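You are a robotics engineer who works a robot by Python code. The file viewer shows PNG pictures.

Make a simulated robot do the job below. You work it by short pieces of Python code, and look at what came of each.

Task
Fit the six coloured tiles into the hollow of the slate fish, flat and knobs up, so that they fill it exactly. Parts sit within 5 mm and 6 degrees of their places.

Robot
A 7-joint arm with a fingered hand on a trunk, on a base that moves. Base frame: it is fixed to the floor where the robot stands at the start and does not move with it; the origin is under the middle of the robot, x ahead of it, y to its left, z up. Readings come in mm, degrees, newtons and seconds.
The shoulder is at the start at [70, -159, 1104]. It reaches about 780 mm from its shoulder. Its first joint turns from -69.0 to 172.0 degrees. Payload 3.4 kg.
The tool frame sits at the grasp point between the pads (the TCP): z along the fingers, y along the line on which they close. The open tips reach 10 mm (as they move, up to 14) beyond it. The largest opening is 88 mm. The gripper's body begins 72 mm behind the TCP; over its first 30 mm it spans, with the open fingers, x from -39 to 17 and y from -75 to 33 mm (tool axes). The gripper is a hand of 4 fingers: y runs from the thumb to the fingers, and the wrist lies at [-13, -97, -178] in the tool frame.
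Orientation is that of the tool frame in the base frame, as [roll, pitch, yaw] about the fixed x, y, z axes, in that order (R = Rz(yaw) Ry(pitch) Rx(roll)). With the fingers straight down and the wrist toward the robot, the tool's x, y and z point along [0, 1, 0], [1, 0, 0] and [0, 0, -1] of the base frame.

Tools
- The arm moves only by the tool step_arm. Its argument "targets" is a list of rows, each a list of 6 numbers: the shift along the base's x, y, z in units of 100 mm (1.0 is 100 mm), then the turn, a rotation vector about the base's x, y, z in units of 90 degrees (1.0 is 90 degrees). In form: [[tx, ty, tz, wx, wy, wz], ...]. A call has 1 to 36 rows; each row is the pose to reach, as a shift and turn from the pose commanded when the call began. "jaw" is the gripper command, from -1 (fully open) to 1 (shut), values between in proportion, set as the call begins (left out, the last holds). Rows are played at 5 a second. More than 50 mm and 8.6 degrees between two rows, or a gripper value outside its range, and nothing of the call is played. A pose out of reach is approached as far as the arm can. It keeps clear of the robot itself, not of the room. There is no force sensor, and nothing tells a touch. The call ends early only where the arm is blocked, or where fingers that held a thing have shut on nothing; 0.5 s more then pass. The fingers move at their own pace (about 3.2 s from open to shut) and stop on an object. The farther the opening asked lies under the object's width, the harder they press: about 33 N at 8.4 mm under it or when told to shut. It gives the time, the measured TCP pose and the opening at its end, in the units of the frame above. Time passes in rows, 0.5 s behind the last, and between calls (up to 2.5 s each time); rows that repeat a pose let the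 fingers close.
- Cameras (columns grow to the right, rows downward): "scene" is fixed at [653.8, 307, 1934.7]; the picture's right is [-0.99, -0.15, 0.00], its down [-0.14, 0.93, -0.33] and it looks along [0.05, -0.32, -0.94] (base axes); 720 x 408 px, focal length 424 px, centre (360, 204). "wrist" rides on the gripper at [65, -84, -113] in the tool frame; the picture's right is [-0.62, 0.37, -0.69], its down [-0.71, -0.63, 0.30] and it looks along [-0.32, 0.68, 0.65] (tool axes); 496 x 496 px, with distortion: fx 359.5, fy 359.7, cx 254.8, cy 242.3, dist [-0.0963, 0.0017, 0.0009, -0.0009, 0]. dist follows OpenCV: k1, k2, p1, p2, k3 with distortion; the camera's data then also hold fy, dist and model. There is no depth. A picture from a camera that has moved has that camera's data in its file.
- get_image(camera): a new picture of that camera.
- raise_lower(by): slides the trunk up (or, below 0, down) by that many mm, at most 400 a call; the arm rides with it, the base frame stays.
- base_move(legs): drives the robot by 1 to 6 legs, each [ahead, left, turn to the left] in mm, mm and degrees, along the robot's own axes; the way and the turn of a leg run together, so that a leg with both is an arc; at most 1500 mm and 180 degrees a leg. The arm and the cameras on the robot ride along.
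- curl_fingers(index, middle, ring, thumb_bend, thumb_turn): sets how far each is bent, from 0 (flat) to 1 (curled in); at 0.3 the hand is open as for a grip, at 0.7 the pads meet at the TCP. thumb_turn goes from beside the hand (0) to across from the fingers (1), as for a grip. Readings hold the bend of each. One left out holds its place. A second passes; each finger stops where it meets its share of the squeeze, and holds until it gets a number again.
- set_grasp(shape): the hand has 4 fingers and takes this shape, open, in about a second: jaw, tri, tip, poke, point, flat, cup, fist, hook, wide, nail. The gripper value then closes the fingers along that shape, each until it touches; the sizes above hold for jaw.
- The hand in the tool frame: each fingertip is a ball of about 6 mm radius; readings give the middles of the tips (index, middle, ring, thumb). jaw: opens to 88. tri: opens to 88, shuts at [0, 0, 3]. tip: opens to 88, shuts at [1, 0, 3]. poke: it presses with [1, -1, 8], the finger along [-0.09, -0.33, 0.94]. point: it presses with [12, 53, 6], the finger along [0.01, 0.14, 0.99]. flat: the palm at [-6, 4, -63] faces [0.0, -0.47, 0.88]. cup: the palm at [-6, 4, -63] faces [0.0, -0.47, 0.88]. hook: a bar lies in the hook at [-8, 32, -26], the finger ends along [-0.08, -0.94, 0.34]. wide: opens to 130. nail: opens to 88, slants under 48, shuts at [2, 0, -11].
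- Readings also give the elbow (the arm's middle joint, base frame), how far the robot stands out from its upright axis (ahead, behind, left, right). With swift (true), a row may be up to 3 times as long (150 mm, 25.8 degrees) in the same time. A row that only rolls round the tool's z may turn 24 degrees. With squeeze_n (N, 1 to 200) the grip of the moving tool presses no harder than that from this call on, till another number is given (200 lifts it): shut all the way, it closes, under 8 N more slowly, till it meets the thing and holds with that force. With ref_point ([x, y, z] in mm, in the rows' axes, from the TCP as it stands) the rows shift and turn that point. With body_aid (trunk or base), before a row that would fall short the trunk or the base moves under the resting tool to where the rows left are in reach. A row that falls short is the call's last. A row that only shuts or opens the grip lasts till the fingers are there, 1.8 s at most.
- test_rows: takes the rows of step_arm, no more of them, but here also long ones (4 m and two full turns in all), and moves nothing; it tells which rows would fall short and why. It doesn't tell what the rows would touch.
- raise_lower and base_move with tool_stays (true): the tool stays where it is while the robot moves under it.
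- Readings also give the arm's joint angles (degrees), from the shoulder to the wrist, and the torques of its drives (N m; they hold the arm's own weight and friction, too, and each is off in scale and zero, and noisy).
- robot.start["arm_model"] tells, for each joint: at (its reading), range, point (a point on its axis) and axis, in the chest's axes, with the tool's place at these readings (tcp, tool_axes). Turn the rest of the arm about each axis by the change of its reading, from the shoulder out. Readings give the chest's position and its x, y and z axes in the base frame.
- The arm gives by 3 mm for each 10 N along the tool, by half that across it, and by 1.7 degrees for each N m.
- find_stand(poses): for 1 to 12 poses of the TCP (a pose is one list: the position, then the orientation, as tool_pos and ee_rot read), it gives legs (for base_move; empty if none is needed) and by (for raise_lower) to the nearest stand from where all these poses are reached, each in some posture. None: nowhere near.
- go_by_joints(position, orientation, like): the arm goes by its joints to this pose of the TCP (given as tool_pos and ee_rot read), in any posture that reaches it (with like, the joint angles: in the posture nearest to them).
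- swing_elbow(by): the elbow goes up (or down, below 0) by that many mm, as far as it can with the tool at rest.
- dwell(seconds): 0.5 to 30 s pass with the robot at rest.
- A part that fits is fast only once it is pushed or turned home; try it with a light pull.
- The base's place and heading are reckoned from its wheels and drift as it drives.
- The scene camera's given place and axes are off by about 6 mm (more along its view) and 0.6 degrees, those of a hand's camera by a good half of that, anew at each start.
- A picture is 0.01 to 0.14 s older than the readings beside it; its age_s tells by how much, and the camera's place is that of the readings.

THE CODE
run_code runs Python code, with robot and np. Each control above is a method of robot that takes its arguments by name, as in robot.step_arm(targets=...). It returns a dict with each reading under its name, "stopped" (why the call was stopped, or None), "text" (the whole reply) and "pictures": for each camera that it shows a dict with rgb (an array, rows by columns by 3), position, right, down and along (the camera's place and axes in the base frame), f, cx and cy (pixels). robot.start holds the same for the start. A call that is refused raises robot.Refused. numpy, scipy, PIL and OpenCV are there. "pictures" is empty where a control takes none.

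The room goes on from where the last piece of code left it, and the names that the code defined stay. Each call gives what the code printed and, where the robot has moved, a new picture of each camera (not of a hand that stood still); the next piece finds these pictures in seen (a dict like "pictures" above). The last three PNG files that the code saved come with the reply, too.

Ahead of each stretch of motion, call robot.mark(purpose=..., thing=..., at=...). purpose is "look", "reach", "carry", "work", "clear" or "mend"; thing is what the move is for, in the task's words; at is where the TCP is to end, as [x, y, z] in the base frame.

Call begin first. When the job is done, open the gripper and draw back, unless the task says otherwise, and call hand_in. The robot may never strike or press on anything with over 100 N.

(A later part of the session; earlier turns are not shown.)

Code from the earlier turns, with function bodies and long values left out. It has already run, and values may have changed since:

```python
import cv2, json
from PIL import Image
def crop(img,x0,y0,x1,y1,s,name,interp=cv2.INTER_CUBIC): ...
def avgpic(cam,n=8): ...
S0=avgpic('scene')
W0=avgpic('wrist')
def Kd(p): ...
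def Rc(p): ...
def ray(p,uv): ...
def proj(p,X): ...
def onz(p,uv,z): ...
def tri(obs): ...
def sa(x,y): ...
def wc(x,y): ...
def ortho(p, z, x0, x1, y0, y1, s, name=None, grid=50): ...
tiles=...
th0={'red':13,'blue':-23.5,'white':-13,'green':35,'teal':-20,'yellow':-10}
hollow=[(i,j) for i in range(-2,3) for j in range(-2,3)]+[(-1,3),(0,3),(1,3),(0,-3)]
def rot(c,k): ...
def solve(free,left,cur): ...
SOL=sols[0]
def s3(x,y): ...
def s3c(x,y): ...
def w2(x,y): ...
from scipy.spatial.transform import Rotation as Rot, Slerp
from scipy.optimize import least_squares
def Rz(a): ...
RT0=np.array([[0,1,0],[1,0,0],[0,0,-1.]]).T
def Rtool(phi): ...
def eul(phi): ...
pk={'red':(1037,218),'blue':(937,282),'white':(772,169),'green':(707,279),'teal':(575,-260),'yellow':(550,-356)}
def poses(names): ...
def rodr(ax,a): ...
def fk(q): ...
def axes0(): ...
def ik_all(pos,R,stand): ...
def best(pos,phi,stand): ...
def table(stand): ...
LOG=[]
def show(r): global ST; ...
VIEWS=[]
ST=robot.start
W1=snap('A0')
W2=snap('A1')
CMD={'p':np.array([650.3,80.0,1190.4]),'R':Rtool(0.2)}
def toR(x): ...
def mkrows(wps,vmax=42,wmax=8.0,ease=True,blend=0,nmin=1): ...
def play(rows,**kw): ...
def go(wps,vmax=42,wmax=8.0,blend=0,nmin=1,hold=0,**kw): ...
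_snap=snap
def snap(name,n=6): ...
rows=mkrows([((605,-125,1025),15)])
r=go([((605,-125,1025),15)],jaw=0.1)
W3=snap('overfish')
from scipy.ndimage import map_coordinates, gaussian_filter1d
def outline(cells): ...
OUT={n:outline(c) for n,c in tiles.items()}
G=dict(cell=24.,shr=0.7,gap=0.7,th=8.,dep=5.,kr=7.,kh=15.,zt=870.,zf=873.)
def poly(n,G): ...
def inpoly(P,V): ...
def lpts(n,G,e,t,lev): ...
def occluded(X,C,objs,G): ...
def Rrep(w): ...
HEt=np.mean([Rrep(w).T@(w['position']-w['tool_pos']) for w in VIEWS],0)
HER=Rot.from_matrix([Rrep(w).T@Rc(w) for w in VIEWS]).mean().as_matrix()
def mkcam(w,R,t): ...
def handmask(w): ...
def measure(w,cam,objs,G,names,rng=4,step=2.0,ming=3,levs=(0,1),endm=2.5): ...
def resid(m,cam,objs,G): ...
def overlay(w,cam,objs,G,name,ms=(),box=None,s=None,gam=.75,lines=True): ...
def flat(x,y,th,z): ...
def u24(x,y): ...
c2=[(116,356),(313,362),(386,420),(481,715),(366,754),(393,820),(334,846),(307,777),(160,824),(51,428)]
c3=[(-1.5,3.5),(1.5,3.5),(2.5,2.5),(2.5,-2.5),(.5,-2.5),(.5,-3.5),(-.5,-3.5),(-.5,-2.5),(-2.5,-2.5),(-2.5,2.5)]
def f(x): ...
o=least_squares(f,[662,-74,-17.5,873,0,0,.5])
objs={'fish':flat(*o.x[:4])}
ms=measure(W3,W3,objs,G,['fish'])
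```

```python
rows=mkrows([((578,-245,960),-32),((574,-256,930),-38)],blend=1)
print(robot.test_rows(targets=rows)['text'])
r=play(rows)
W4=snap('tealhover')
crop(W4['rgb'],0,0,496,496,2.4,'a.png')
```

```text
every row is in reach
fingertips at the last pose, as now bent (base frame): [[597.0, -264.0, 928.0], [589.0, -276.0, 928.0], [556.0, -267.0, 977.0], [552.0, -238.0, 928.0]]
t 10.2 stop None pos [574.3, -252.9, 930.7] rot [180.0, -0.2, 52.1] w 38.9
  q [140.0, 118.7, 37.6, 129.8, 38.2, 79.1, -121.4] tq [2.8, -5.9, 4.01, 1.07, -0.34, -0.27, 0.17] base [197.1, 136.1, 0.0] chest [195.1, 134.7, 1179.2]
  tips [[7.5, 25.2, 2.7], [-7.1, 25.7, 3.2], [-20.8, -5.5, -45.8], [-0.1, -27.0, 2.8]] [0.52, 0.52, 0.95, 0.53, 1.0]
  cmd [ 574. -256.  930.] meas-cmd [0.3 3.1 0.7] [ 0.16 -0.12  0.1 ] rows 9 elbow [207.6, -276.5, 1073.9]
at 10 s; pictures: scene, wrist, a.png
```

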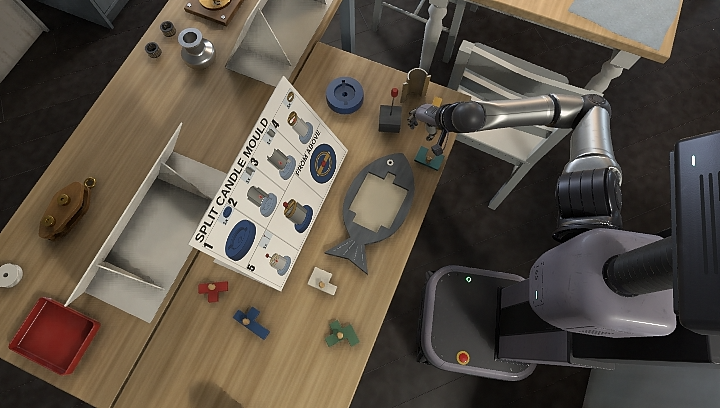

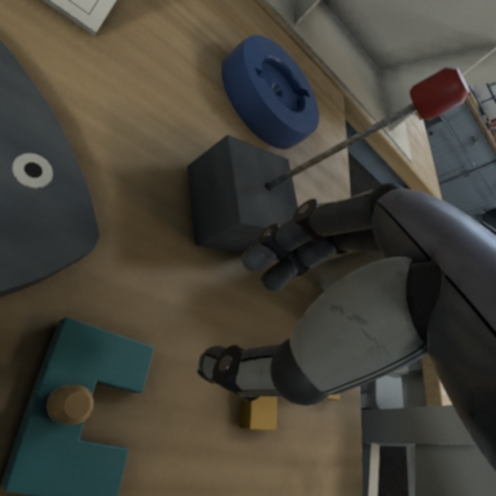

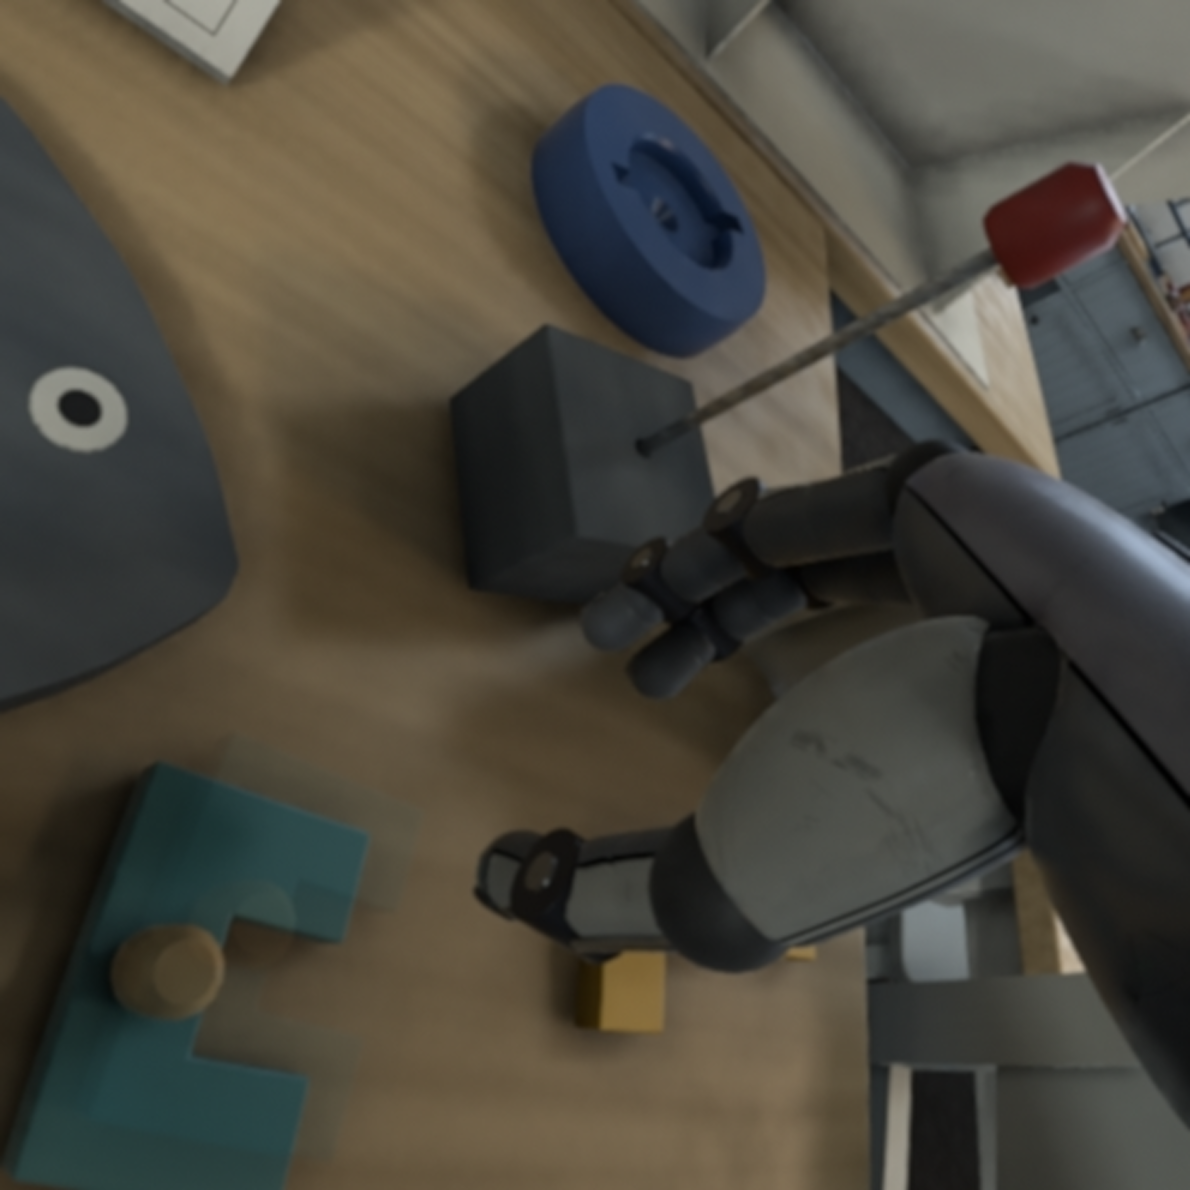

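```python
VIEWS.pop()
W4=snap('tealhover'); S1=avgpic('scene',4)
print(W4['std'],robot.get_image(camera='scene')['text'])
crop(W4['rgb'],0,0,496,496,2.4,'a.png')
a=cv2.resize(S0['rgb'][50:290,320:480],None,fx=4,fy=4,interpolation=cv2.INTER_CUBIC);b=cv2.resize(S1['rgb'][50:290,320:480],None,fx=4,fy=4,interpolation=cv2.INTER_CUBIC)
Image.fromarray(np.hstack([a,b])).save('b.png')
d=np.clip(np.abs(S1['rgbf']-S0['rgbf'])*4,0,255).astype(np.uint8);crop(d,0,0,720,408,2,'c.png')
```

```text
2.8068676 taken
at 10 s; pictures: a.png, b.png, c.png
```

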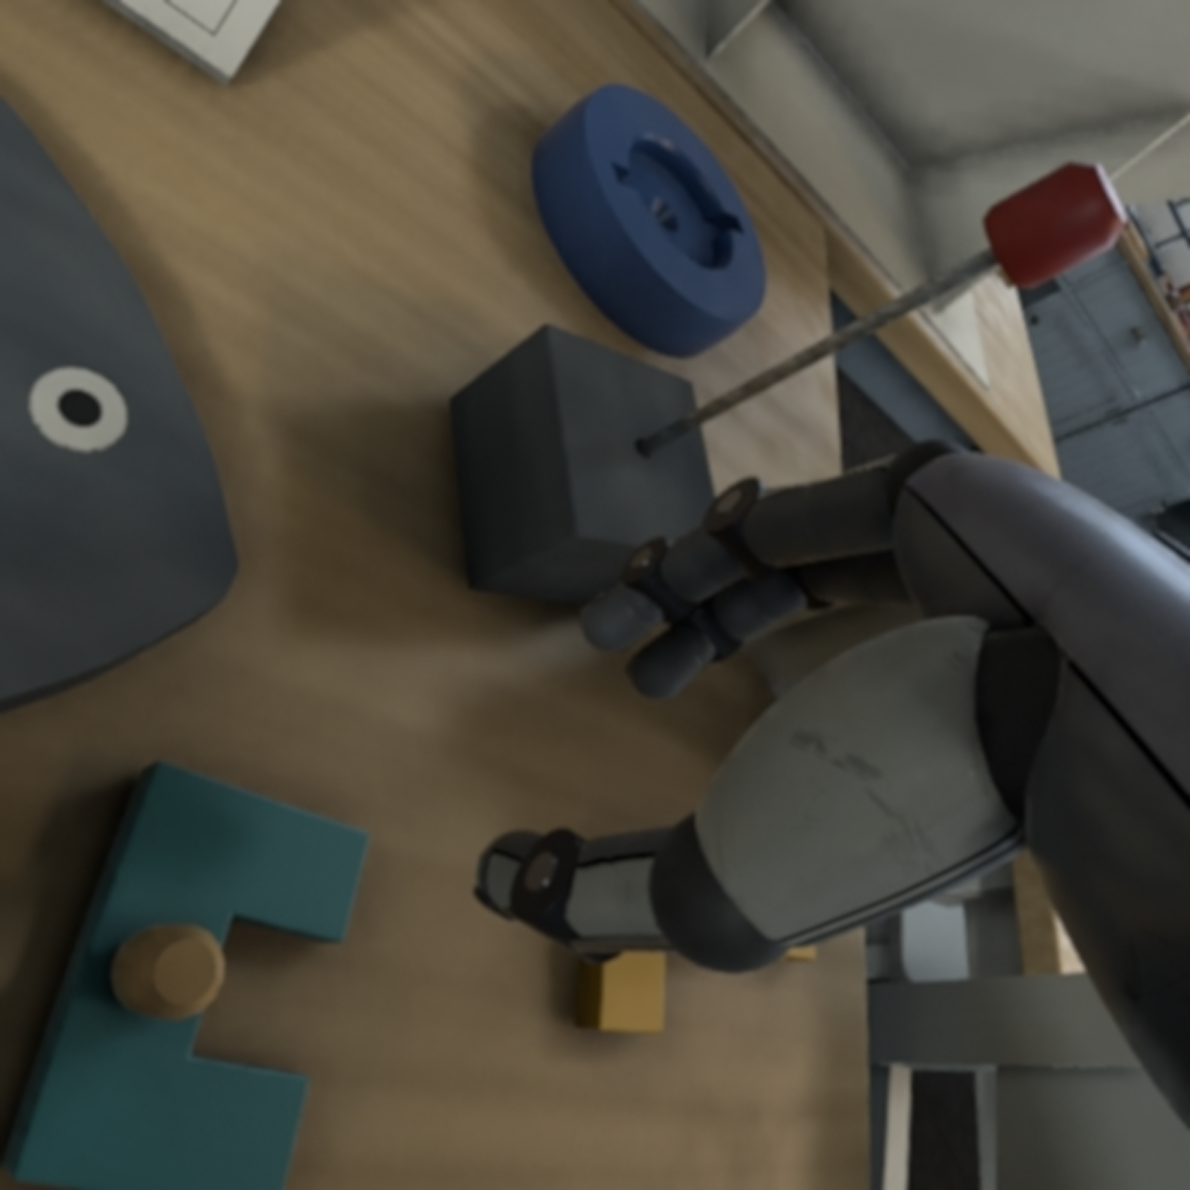

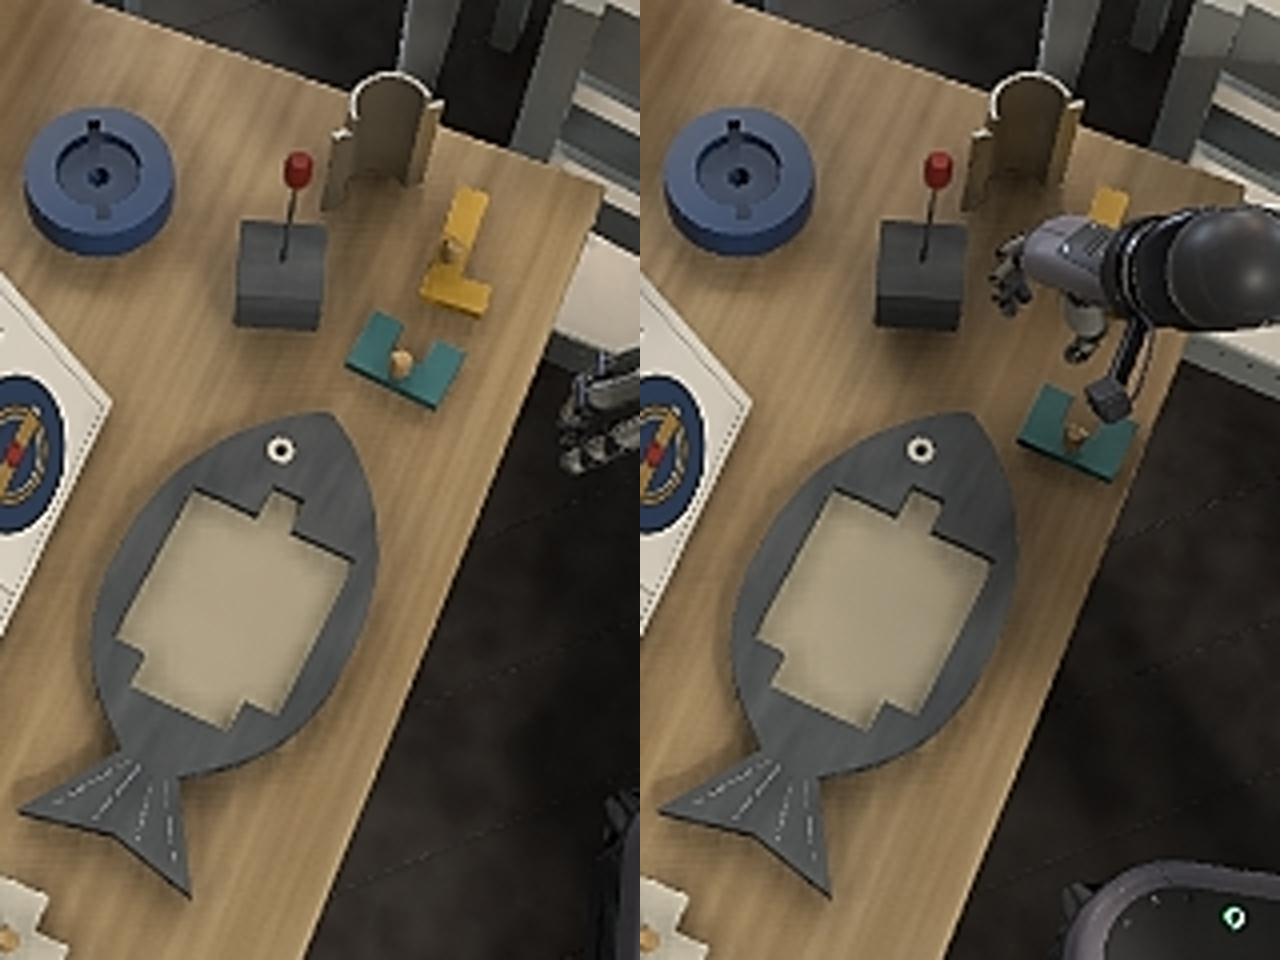

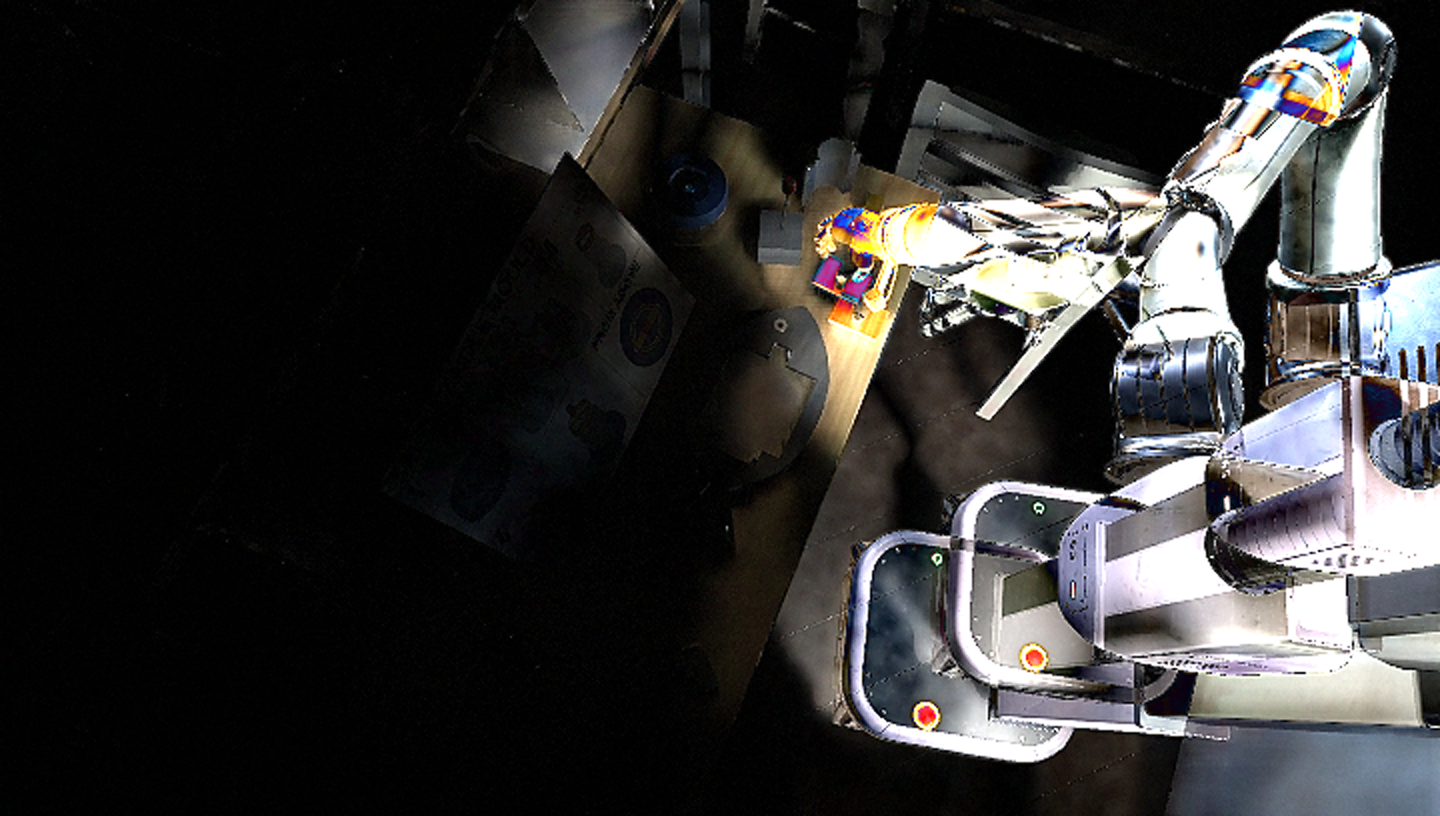

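```python
HEt=np.mean([Rrep(w).T@(w['position']-w['tool_pos']) for w in VIEWS],0)
HER=Rot.from_matrix([Rrep(w).T@Rc(w) for w in VIEWS]).mean().as_matrix()
def rv(v): return Rot.from_rotvec(np.radians(v)).as_matrix()
def toolpose(w):
    R=Rot.from_matrix([Rrep(w),Rc(w)@HER.T]).mean().as_matrix()
    return R,(w['tool_pos']+w['position']-R@HEt)/2
PAR={};PRI={}
def addpar(k,v,sig,mu=None): PAR[k]=np.array(v,float).ravel();PRI[k]=(np.array(v if mu is None else mu,float).ravel(),np.array(sig,float)*np.ones(len(PAR[k])))
addpar('he',np.zeros(6),[3,3,3,.35,.35,.35]);addpar('sc',np.zeros(6),[7,7,10,.6,.6,.6]);addpar('st0',np.zeros(3),[4,4,.4])
GK=['cell','shr','gap','th','dep','zt','zf']
addpar('G',[23.7,.7,0,9,8,872,876],[1,1,1,3,3,15,15])
addpar('o_fish',[657.5,-68,-17.4],50)
for n in pk: addpar('o_'+n,[*pk[n],th0[n]],50)
addpar('o_teal2',[548,-208,-21],50)
def regview(w,inst,st=None):
    w['inst']=inst;w['st']=st
    if 'tips' in w: w['tp']=toolpose(w); addpar('v_'+w['name'],np.zeros(6),[.5,.5,.5,.08,.08,.08])
def getG(P): g=dict(G);g.update(zip(GK,P['G']));return g
def gettool(w,P):
    R,t=w['tp'];v=P['v_'+w['name']];R=rv(v[3:])@R;t=t+v[:3]
    if w['st']:
        s=P[w['st']];c=np.array([650,0,0.]);R=Rz(s[2])@R;t=Rz(s[2])@(t-c)+c+[s[0],s[1],0]
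    return R,t
def getcam(w,P):
    if 'tips' not in w: return mkcam(w,rv(P['sc'][3:])@Rc(w),w['position']+P['sc'][:3])
    R,t=gettool(w,P);return mkcam(w,R@rv(P['he'][3:])@HER,t+R@(HEt+P['he'][:3]))
def getobjs(w,P):
    g=getG(P);o={}
    for n,k in w['inst'].items():
        p=P[k]
        if k.startswith('h_'):
            R,t=gettool(w,P);o[n]=(R@RT0.T@rv([p[3],p[4],0])@Rz(p[5]),t+R@p[:3])
        elif k.startswith('f_'):
            f=P['o_fish'];xy=f[:2]+Rz(f[2])[:2,:2]@(np.array(SOL[n][1])*g['cell']+p[:2]);o[n]=flat(*xy,f[2]+90*SOL[n][0]+p[2],g['zf']-g['dep']+g['th']+(p[3] if len(p)>3 else 0))
        else:o[n]=flat(*p,g['zf'] if n=='fish' else g['zt'])
    return o
PTS=[] # (view,key,uv)
EXTRA=[]
def bundle(views,keys,rng=(4,2.5,2),verbose=True,nfev=8,step=3.):
    for rg in rng:
        g=getG(PAR)
        for w in views:
            w['ms']=measure(w,getcam(w,PAR),getobjs(w,PAR),g,w.get('use',list(w['inst'])),rng=rg if 'tips' in w else min(rg,2),step=step if 'tips' in w else 4.,levs=(0,1))
        def unpack(x):
            P=dict(PAR);i=0
            for k in keys:P[k]=x[i:i+len(PAR[k])];i+=len(PAR[k])
            return P
        cache={}
        def vres(w,P):
            dep=['G']+list(w['inst'].values())+(['he','v_'+w['name']]+([w['st']] if w['st'] else []) if 'tips' in w else ['sc'])+[k for v,k,_ in PTS if v is w]
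            sig=np.concatenate([P[k] for k in dep]).tobytes();c=cache.setdefault(id(w),{})
            if sig in c:return c[sig]
            cam=getcam(w,P);o=getobjs(w,P);g=getG(P);R=[np.zeros(0)]
            for m in w['ms']:
                r=resid(m,cam,o,g);R.append(np.sign(r)*np.sqrt(np.log1p((r/.5)**2))*.5/(0.7 if 'tips' in w else 1.2))
            for v,k,uv in PTS:
                if v is w:R.append((proj(cam,P[k])[0]-uv)/.5)
            c[sig]=np.concatenate(R);return c[sig]
        def f(x):
            P=unpack(x)
            return np.concatenate([vres(w,P) for w in views]+[(P[k]-PRI[k][0])/PRI[k][1] for k in keys]+[e(P) for e in EXTRA])
        o=least_squares(f,np.concatenate([PAR[k] for k in keys]),max_nfev=nfev,x_scale='jac')
        PAR.update({k:v.copy() for k,v in unpack(o.x).items()})
    sd=unpack(np.sqrt(np.diag(np.linalg.inv(o.jac.T@o.jac))))
    if verbose:
        for k in keys:
            if not k.startswith('p_'):print(k,PAR[k],'+-',sd[k])
        g=getG(PAR)
        for w in views: print(w['name'],[(m['n'],len(m['t']),round(float(np.median(np.abs(resid(m,getcam(w,PAR),getobjs(w,PAR),g)))),2)) for m in w['ms']],[(k,(proj(getcam(w,PAR),PAR[k])[0]-uv).round(1).tolist()) for v,k,uv in PTS if v is w])
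def ov(w,name,box=None,**kw): overlay(w,getcam(w,PAR),getobjs(w,PAR),getG(PAR),name,w.get('ms',()),box,**kw)
S0['name']='S0';S1['name']='S1'
allinst={n:'o_'+n for n in list(pk)+['fish']}
regview(S0,dict(allinst));regview(S1,{'teal':'o_teal2'});regview(W0,dict(allinst),'st0')
for w in(W1,W2,W3):regview(w,dict(allinst))
regview(W4,{'teal':'o_teal2','yellow':'o_yellow'})
def darkc(w,uv,r):
    x,y=np.round(uv).astype(int);g=w['rgbf'].mean(2)
    for _ in range(3):
        Y,X=np.mgrid[y-r-2:y+r+3,x-r-2:x+r+3];m=np.hypot(X-uv[0],Y-uv[1])<=r;p=g[Y.clip(0,g.shape[0]-1),X]
        wt=np.clip((p[m].max()+p[m].min())/2-p,0,None)*m;uv=np.array([(wt*X).sum(),(wt*Y).sum()])/wt.sum()
    return uv
def addpt(k,obs):
    addpar(k,tri(obs)[0],100)
    for w,uv in obs:PTS.append((w,k,np.array(uv,float)))
addpt('p_eye',[(S0,darkc(S0,sa(451,562),2)),(W0,darkc(W0,wc(609,917),3)),(W3,darkc(W3,u24(436,886),6)),(W4,darkc(W4,u24(79,408),13))])
addpt('p_sign',[(S0,s3c(1045,452)),(W0,w2(481,528)),(W3,u24(627,749)),(W4,u24(228,82))])
addpt('p_blk',[(S0,sa(397,373)),(W3,u24(621,1003)),(W4,u24(547,325)),(W0,wc(752,974))])
def initfit(w,n,k,uvs):
    # fit pose from clicked top corners (nearest vertex matching)
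    def f(x):
        P=dict(PAR);P[k]=x;R,t=getobjs(w,P)[n];V=poly(n,getG(P));uv=proj(getcam(w,P),np.c_[V,np.zeros(len(V))]@R.T+t)
        return np.concatenate([uv[np.argmin(np.linalg.norm(uv-u,axis=1))]-u for u in uvs])
    o=least_squares(f,PAR[k]);PAR[k]=o.x;print(k,o.x,np.abs(o.fun).max())
print(onz(W4,[u24(*c) for c in[(160,763),(368,833),(342,938),(234,916),(190,1057),(306,1078),(15,1177)]],872))
sv={id(w):w['inst'] for w in(S0,W0,W1,W2,W3,W4)}
for w in(S0,W0,W1,W2,W3):w['use']=['fish']
W4['use']=[]
vk=lambda vs:['v_'+w['name'] for w in vs if 'tips' in w]
pkeys=['p_eye','p_sign','p_blk']
VS=[S0,W0,W1,W2,W3,W4]
bundle(VS,['he','sc','st0','G','o_fish']+vk(VS)+pkeys,rng=(5,3,2))
initfit(W4,'teal','o_teal2',[u24(*c) for c in[(160,763),(368,833),(342,938),(234,916),(190,1057),(306,1078),(15,1177)]])
ov(S0,'a.png',(180,60,480,360));ov(W2,'b.png');ov(W4,'c.png',(0,200,300,496))
```

```text
[[ 576.87 -201.6   872.  ]
 [ 563.85 -245.41  872.  ]
 [ 542.9  -239.16  872.  ]
 [ 548.57 -216.75  872.  ]
 [ 524.69 -209.07  872.  ]
 [ 517.73 -231.15  872.  ]
 [ 509.78 -180.97  872.  ]]
he [ -1.87 -10.59  -1.43   0.47   0.16  -0.65] +- [1.06 0.99 2.86 0.15 0.1  0.18]
sc [-24.13   1.94 -20.49   0.25  -0.2   -3.62] +- [5.96 5.81 6.36 0.33 0.35 0.45]
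st0 [ 3.73 -4.18  0.72] +- [1.12 1.19 0.19]
G [ 24.11   0.7   -1.78   9.    10.23 872.   874.91] +- [ 0.08  1.    0.16  3.    0.24 15.    3.05]
o_fish [645.78 -70.08 -16.72] +- [1.07 1.09 0.2 ]
v_start [ 0.06 -0.07  0.19 -0.03  0.07  0.02] +- [0.5  0.5  0.49 0.08 0.08 0.08]
v_A0 [-0.4  -1.42  0.31 -0.21  0.04 -0.02] +- [0.42 0.43 0.45 0.07 0.07 0.07]
v_A1 [ 0.31  0.6   0.12  0.05 -0.05  0.06] +- [0.42 0.43 0.45 0.07 0.07 0.07]
v_overfish [-0.02  0.2   1.33 -0.05  0.24  0.21] +- [0.48 0.48 0.43 0.07 0.07 0.07]
v_tealhover [ 0.18  0.68 -1.89 -0.03 -0.35 -0.23] +- [0.49 0.49 0.48 0.08 0.08 0.08]
S0 [('fish', 29, 0.78)] [('p_eye', [-2.4, -6.0]), ('p_sign', [-3.1, -0.6]), ('p_blk', [5.7, 6.5])]
start [('fish', 133, 0.41)] [('p_eye', [1.4, 0.5]), ('p_sign', [-3.0, 3.1]), ('p_blk', [1.7, -3.4])]
A0 [('fish', 150, 0.27)] []
A1 [('fish', 136, 0.34)] []
overfish [('fish', 239, 0.49)] [('p_eye', [-3.2, 0.1]), ('p_sign', [-5.7, -0.5]), ('p_blk', [7.6, 0.4])]
tealhover [] [('p_eye', [0.0, -0.8]), ('p_sign', [3.2, -2.6]), ('p_blk', [-2.8, 2.7])]
o_teal2 [ 537.16 -193.88   -3.76] 27.276511449587815
at 10 s; pictures: a.png, b.png, c.png
```

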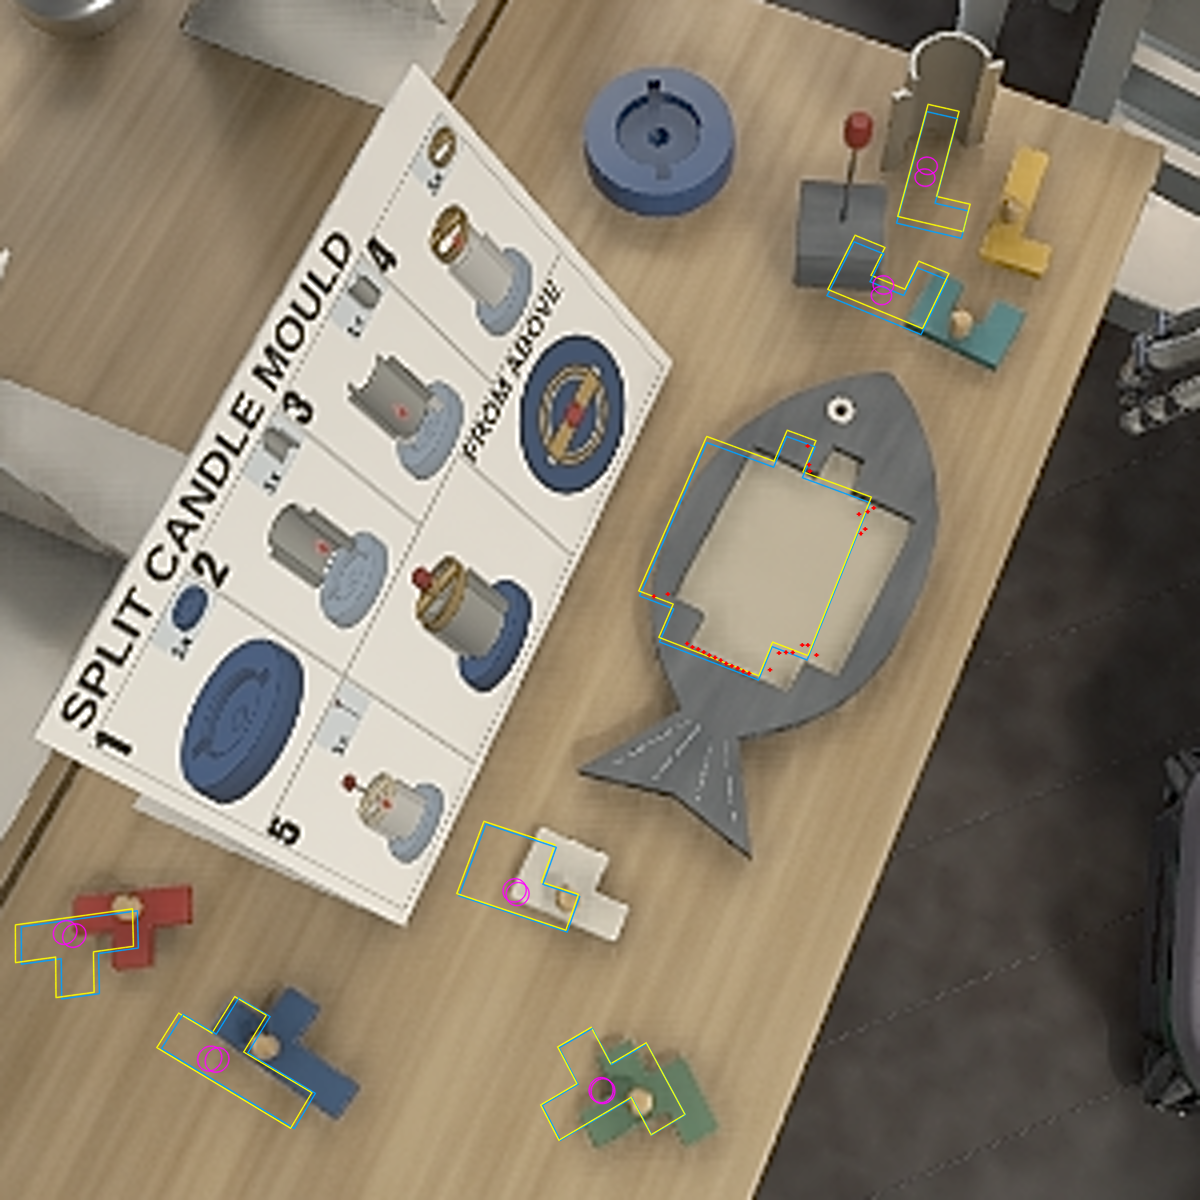

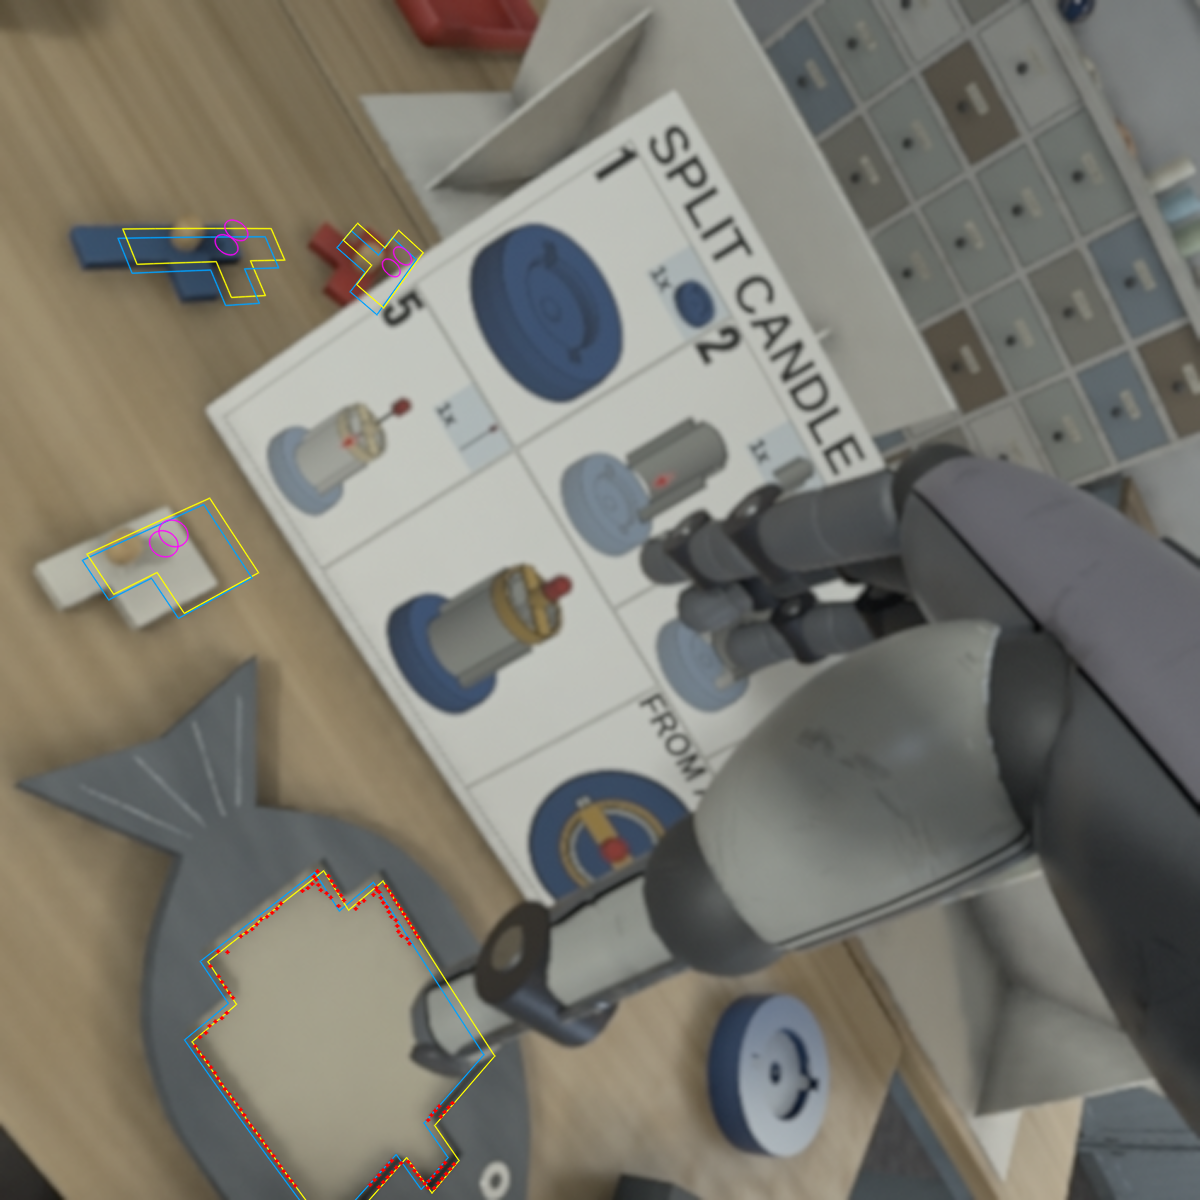

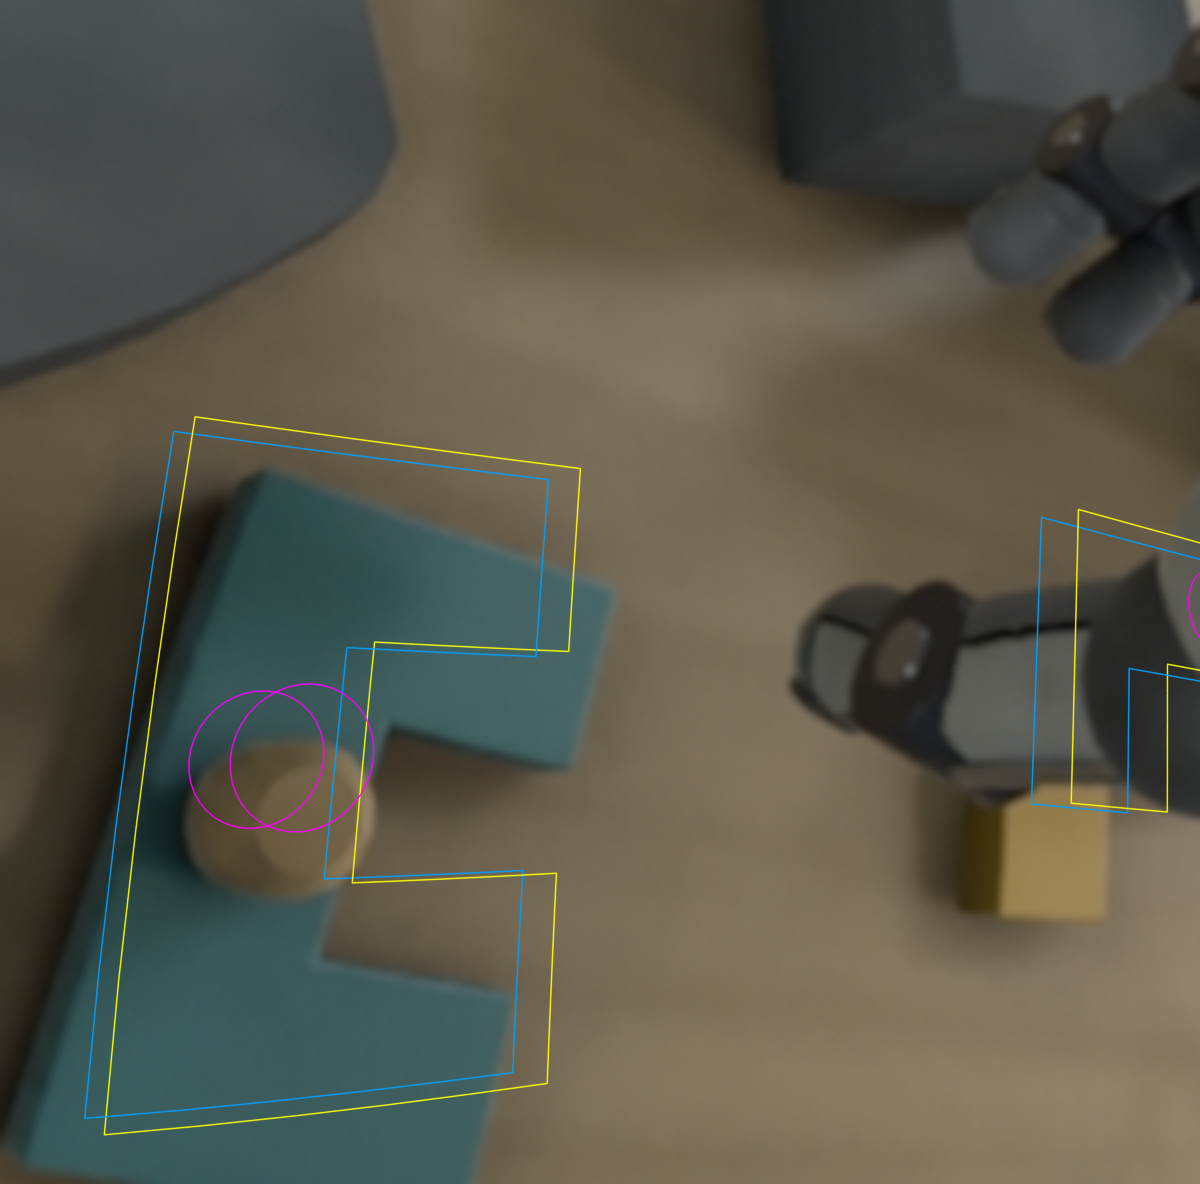

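```python
PTS[:]=[p for p in PTS if p[1]!='p_blk'];pkeys=['p_eye','p_sign']
for k in PAR:PAR[k]=PRI[k][0].copy()
def sb(x,y): return np.array([180+(x+.5)/6-.5,250+(y+.5)/6-.5])
def w24(x,y): return np.array([(x+.5)*496/1200-.5,(y+.5)*496/1200-.5])
CL=[(W3,'fish',c,u24(*u)) for c,u in zip(c3,c2)]
for c,a,b in [((2.5,-2.5),(342,608),(611,795)),((-2.5,-2.5),(545,700),(437,910)),((-2.5,2.5),(447,895),(295,668)),((-1.5,3.5),(385,913),(314,601)),((1.5,3.5),(263,857),(438,558)),((2.5,2.5),(245,797),(497,588))]:
    CL+=[(S0,'fish',c,sa(*a)),(W0,'fish',c,wc(*b))]
for c,u in zip([(1.5,.5),(1.5,-1.5),(.5,-1.5),(.5,-.5),(-.5,-.5),(-.5,-1.5),(-1.5,.5)],[(160,763),(368,833),(342,938),(234,916),(190,1057),(306,1078),(15,1177)]):CL.append((W4,'teal',c,u24(*u)))
for w in(W1,W2):CL+=[(w,'fish',(1.5,3.5),w24(324,860)),(w,'fish',(2.5,2.5),w24(385,871)),(w,'fish',(-2.5,2.5),w24(186,1038)),(w,'white',(-1.5,.5),w24(36,568)),(w,'white',(1.5,.5),w24(168,507)),(w,'blue',(-2.5,.5),w24(73,228))]
CL+=[(S0,'white',(-1.5,.5),sb(922,272)),(S0,'white',(1.5,.5),sb(766,205)),(S0,'blue',(-2.5,.5),sb(507,540)),(S0,'blue',(1.5,.5),sb(317,405)),(S0,'red',(1.5,.5),sb(111,263)),(S0,'red',(-1.5,-.5),sb(286,188)),(S0,'green',(1.5,.5),sb(893,582)),(S0,'green',(-1.5,1.5),sb(1078,550)),(S0,'teal',(1.5,-1.5),sa(573,388)),(S0,'teal',(-1.5,-1.5),sa(684,438)),(S0,'yellow',(-.5,-2.5),sa(712,240)),(S0,'yellow',(-1.5,1.5),sa(705,389)),(S0,'yellow',(.5,1.5),sa(628,364))]
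def clres(P):
    out=[];g=getG(P);cs={}
    for w,n,c,uv in CL:
        if id(w) not in cs:cs[id(w)]=(getcam(w,P),getobjs(w,P))
        cam,o=cs[id(w)];i=np.argmin(np.linalg.norm(OUT[n][0]-c,axis=1));R,t=o[n]
        out.append(proj(cam,R@np.r_[poly(n,g)[i],0]+t)[0]-uv)
    return np.concatenate(out)/.7
EXTRA[:]=[clres]
for w in VS:w['use']=[]
okeys=['o_fish','o_teal2']+['o_'+n for n in pk]
bundle(VS,['he','sc','st0','G']+okeys+vk(VS)+pkeys,rng=(3,),nfev=15)
print(clres(PAR).round(1))
EXTRA[:]=[]
S0['use']=list(allinst);W0['use']=['fish','white','green'];W1['use']=W2['use']=['fish','white','blue'];W3['use']=['fish','white','teal'];W4['use']=['teal','yellow']
VS=[S0,W0,W1,W2,W3,W4]
bundle(VS,['he','sc','st0','G']+okeys+vk(VS)+pkeys,rng=(3,2,2))
ov(S0,'a.png',(180,60,480,360));ov(W3,'b.png');ov(W4,'c.png',(0,200,300,496))
```

```text
he [ 0.22 -0.19  0.19  0.02  0.12 -0.15] +- [1.29 1.25 2.79 0.21 0.14 0.2 ]
sc [-1.6   1.51  2.24  0.38  0.25  0.11] +- [5.83 5.41 5.26 0.29 0.32 0.25]
st0 [ 0.27 -0.27  0.09] +- [1.28 1.12 0.21]
G [ 24.2    0.82  -0.73   9.     8.   869.41 878.78] +- [0.14 0.1  0.27 3.   3.   3.15 3.01]
o_fish [657.42 -66.77 -17.61] +- [1.29 1.21 0.23]
o_teal2 [ 540.4  -201.18  -16.67] +- [1.14 1.15 0.31]
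o_red [1033.18  224.51   15.4 ] +- [3.4  2.69 1.97]
o_blue [929.28 291.65 -24.18] +- [2.88 2.32 1.26]
o_white [765.22 177.26 -13.33] +- [1.97 1.57 0.65]
o_green [702.07 287.74  37.07] +- [2.53 2.33 1.74]
o_teal [ 566.92 -255.38  -18.49] +- [2.78 2.37 2.54]
o_yellow [ 541.82 -352.56  -11.02] +- [2.46 2.41 1.41]
v_start [ 0.   -0.    0.09 -0.01 -0.01  0.  ] +- [0.5  0.5  0.48 0.08 0.08 0.08]
v_A0 [ 0.06  0.31 -0.21  0.05  0.    0.01] +- [0.44 0.44 0.47 0.07 0.07 0.07]
v_A1 [ 0.11 -0.07 -0.17 -0.01 -0.   -0.02] +- [0.44 0.44 0.47 0.07 0.07 0.07]
v_overfish [-0.12 -0.21  0.02 -0.04  0.02  0.02] +- [0.47 0.48 0.46 0.08 0.08 0.08]
v_tealhover [-0.04 -0.04  0.27 -0.01 -0.02 -0.01] +- [0.49 0.49 0.48 0.08 0.08 0.08]
S0 [] [('p_eye', [-0.1, 0.1]), ('p_sign', [-0.2, 0.2])]
start [] [('p_eye', [0.1, -0.1]), ('p_sign', [-0.1, 0.2])]
A0 [] []
A1 [] []
overfish [] [('p_eye', [0.3, 0.0]), ('p_sign', [-0.4, 0.0])]
tealhover [] [('p_eye', [-0.1, 0.1]), ('p_sign', [0.2, -0.2])]
[-0.4  0.6 -0.2  0.3 -0.5  0.3 -0.2  0.   2.8 -0.9  0.1  1.4 -0.4  0.6  1.7 -2.4 -2.3  0.3 -0.3  0.4  0.5 -0.   1.3 -0.7 -0.1  0.1 -0.7  0.5  0.6 -0.3 -0.1
  0.2  0.5  0.3  0.   0.1  0.2 -0.6 -0.4 -0.1 -0.5 -0.4  0.3 -0.4 -0.7 -0.3  0.6  0.8  0.1  2.1 -1.4 -1.8 -0.6  0.   1.9 -0.5  0.4 -0.3 -0.   0.5 -0.7  0.6
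  0.1 -1.5  0.4 -0.4 -0.7  0.4 -0.1 -0.   0.1  0.6 -0.7  0.7  0.3 -1.4  0.6 -0.4 -0.6  0.6  0.1  0.2 -0.  -0.2 -0.1  0.2 -0.5 -0.   0.2  0.2  0.4 -0.1 -0.4
  0.1 -0.1  0.   0.1 -0.  -0.5 -0.3  0.5  0.2  0.1 -0.1  0.2  0.  -0.3  0. ]
he [-0.74  0.04 -0.01  0.12  0.21 -0.13] +- [1.1  1.02 2.78 0.09 0.08 0.15]
sc [-2.4   2.48 -0.22  0.3   0.29  0.29] +- [5.43 4.58 3.93 0.24 0.29 0.17]
st0 [ 0.88 -0.31  0.09] +- [0.87 1.09 0.12]
G [ 23.93   0.36   0.35   8.08   7.96 870.73 877.44] +- [0.06 0.08 0.12 0.21 0.15 2.91 2.9 ]
o_fish [658.49 -66.48 -17.49] +- [1.07 1.09 0.16]
o_teal2 [ 540.19 -200.87  -16.69] +- [1.04 1.06 0.24]
o_red [1032.03  225.6    15.52] +- [2.38 2.13 2.07]
o_blue [927.79 292.29 -23.95] +- [1.88 1.63 0.24]
o_white [764.61 177.43 -13.89] +- [1.42 1.29 0.29]
o_green [700.34 288.06  37.21] +- [1.62 1.35 1.14]
o_teal [ 569.45 -253.51  -19.89] +- [1.12 1.25 1.29]
o_yellow [ 543.32 -348.72  -10.73] +- [1.24 1.38 0.89]
v_start [ 0.01 -0.    0.1  -0.01  0.    0.  ] +- [0.5  0.5  0.45 0.08 0.07 0.08]
v_A0 [ 0.14  0.44 -0.06  0.08 -0.03  0.  ] +- [0.4  0.4  0.36 0.06 0.07 0.05]
v_A1 [ 0.03 -0.31 -0.18 -0.03 -0.01 -0.01] +- [0.4  0.4  0.36 0.06 0.07 0.05]
v_overfish [-0.11 -0.14 -0.03 -0.02  0.06  0.02] +- [0.47 0.46 0.4  0.07 0.07 0.06]
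v_tealhover [-0.06 -0.    0.17 -0.02  0.    0.  ] +- [0.49 0.49 0.45 0.08 0.08 0.08]
S0 [('red', 25, 0.1), ('blue', 33, 0.07), ('white', 27, 0.08), ('green', 41, 0.15), ('teal', 27, 0.17), ('yellow', 40, 0.23), ('fish', 66, 0.07)] [('p_eye', [-0.1, -0.1]), ('p_sign', [-0.1, -0.2])]
start [('fish', 158, 0.06), ('white', 63, 0.12), ('green', 19, 0.2)] [('p_eye', [0.1, -0.0]), ('p_sign', [0.1, 0.2])]
A0 [('fish', 112, 0.14), ('white', 36, 0.05), ('blue', 94, 0.18)] []
A1 [('fish', 114, 0.11), ('white', 36, 0.08), ('blue', 95, 0.14)] []
overfish [('fish', 261, 0.12), ('white', 58, 0.12), ('teal', 15, 0.08)] [('p_eye', [0.1, 0.0]), ('p_sign', [-0.3, -0.1])]
tealhover [('teal', 74, 0.35), ('yellow', 21, 0.19)] [('p_eye', [-0.1, 0.1]), ('p_sign', [0.1, -0.1])]
at 10 s; pictures: a.png, b.png, c.png
```

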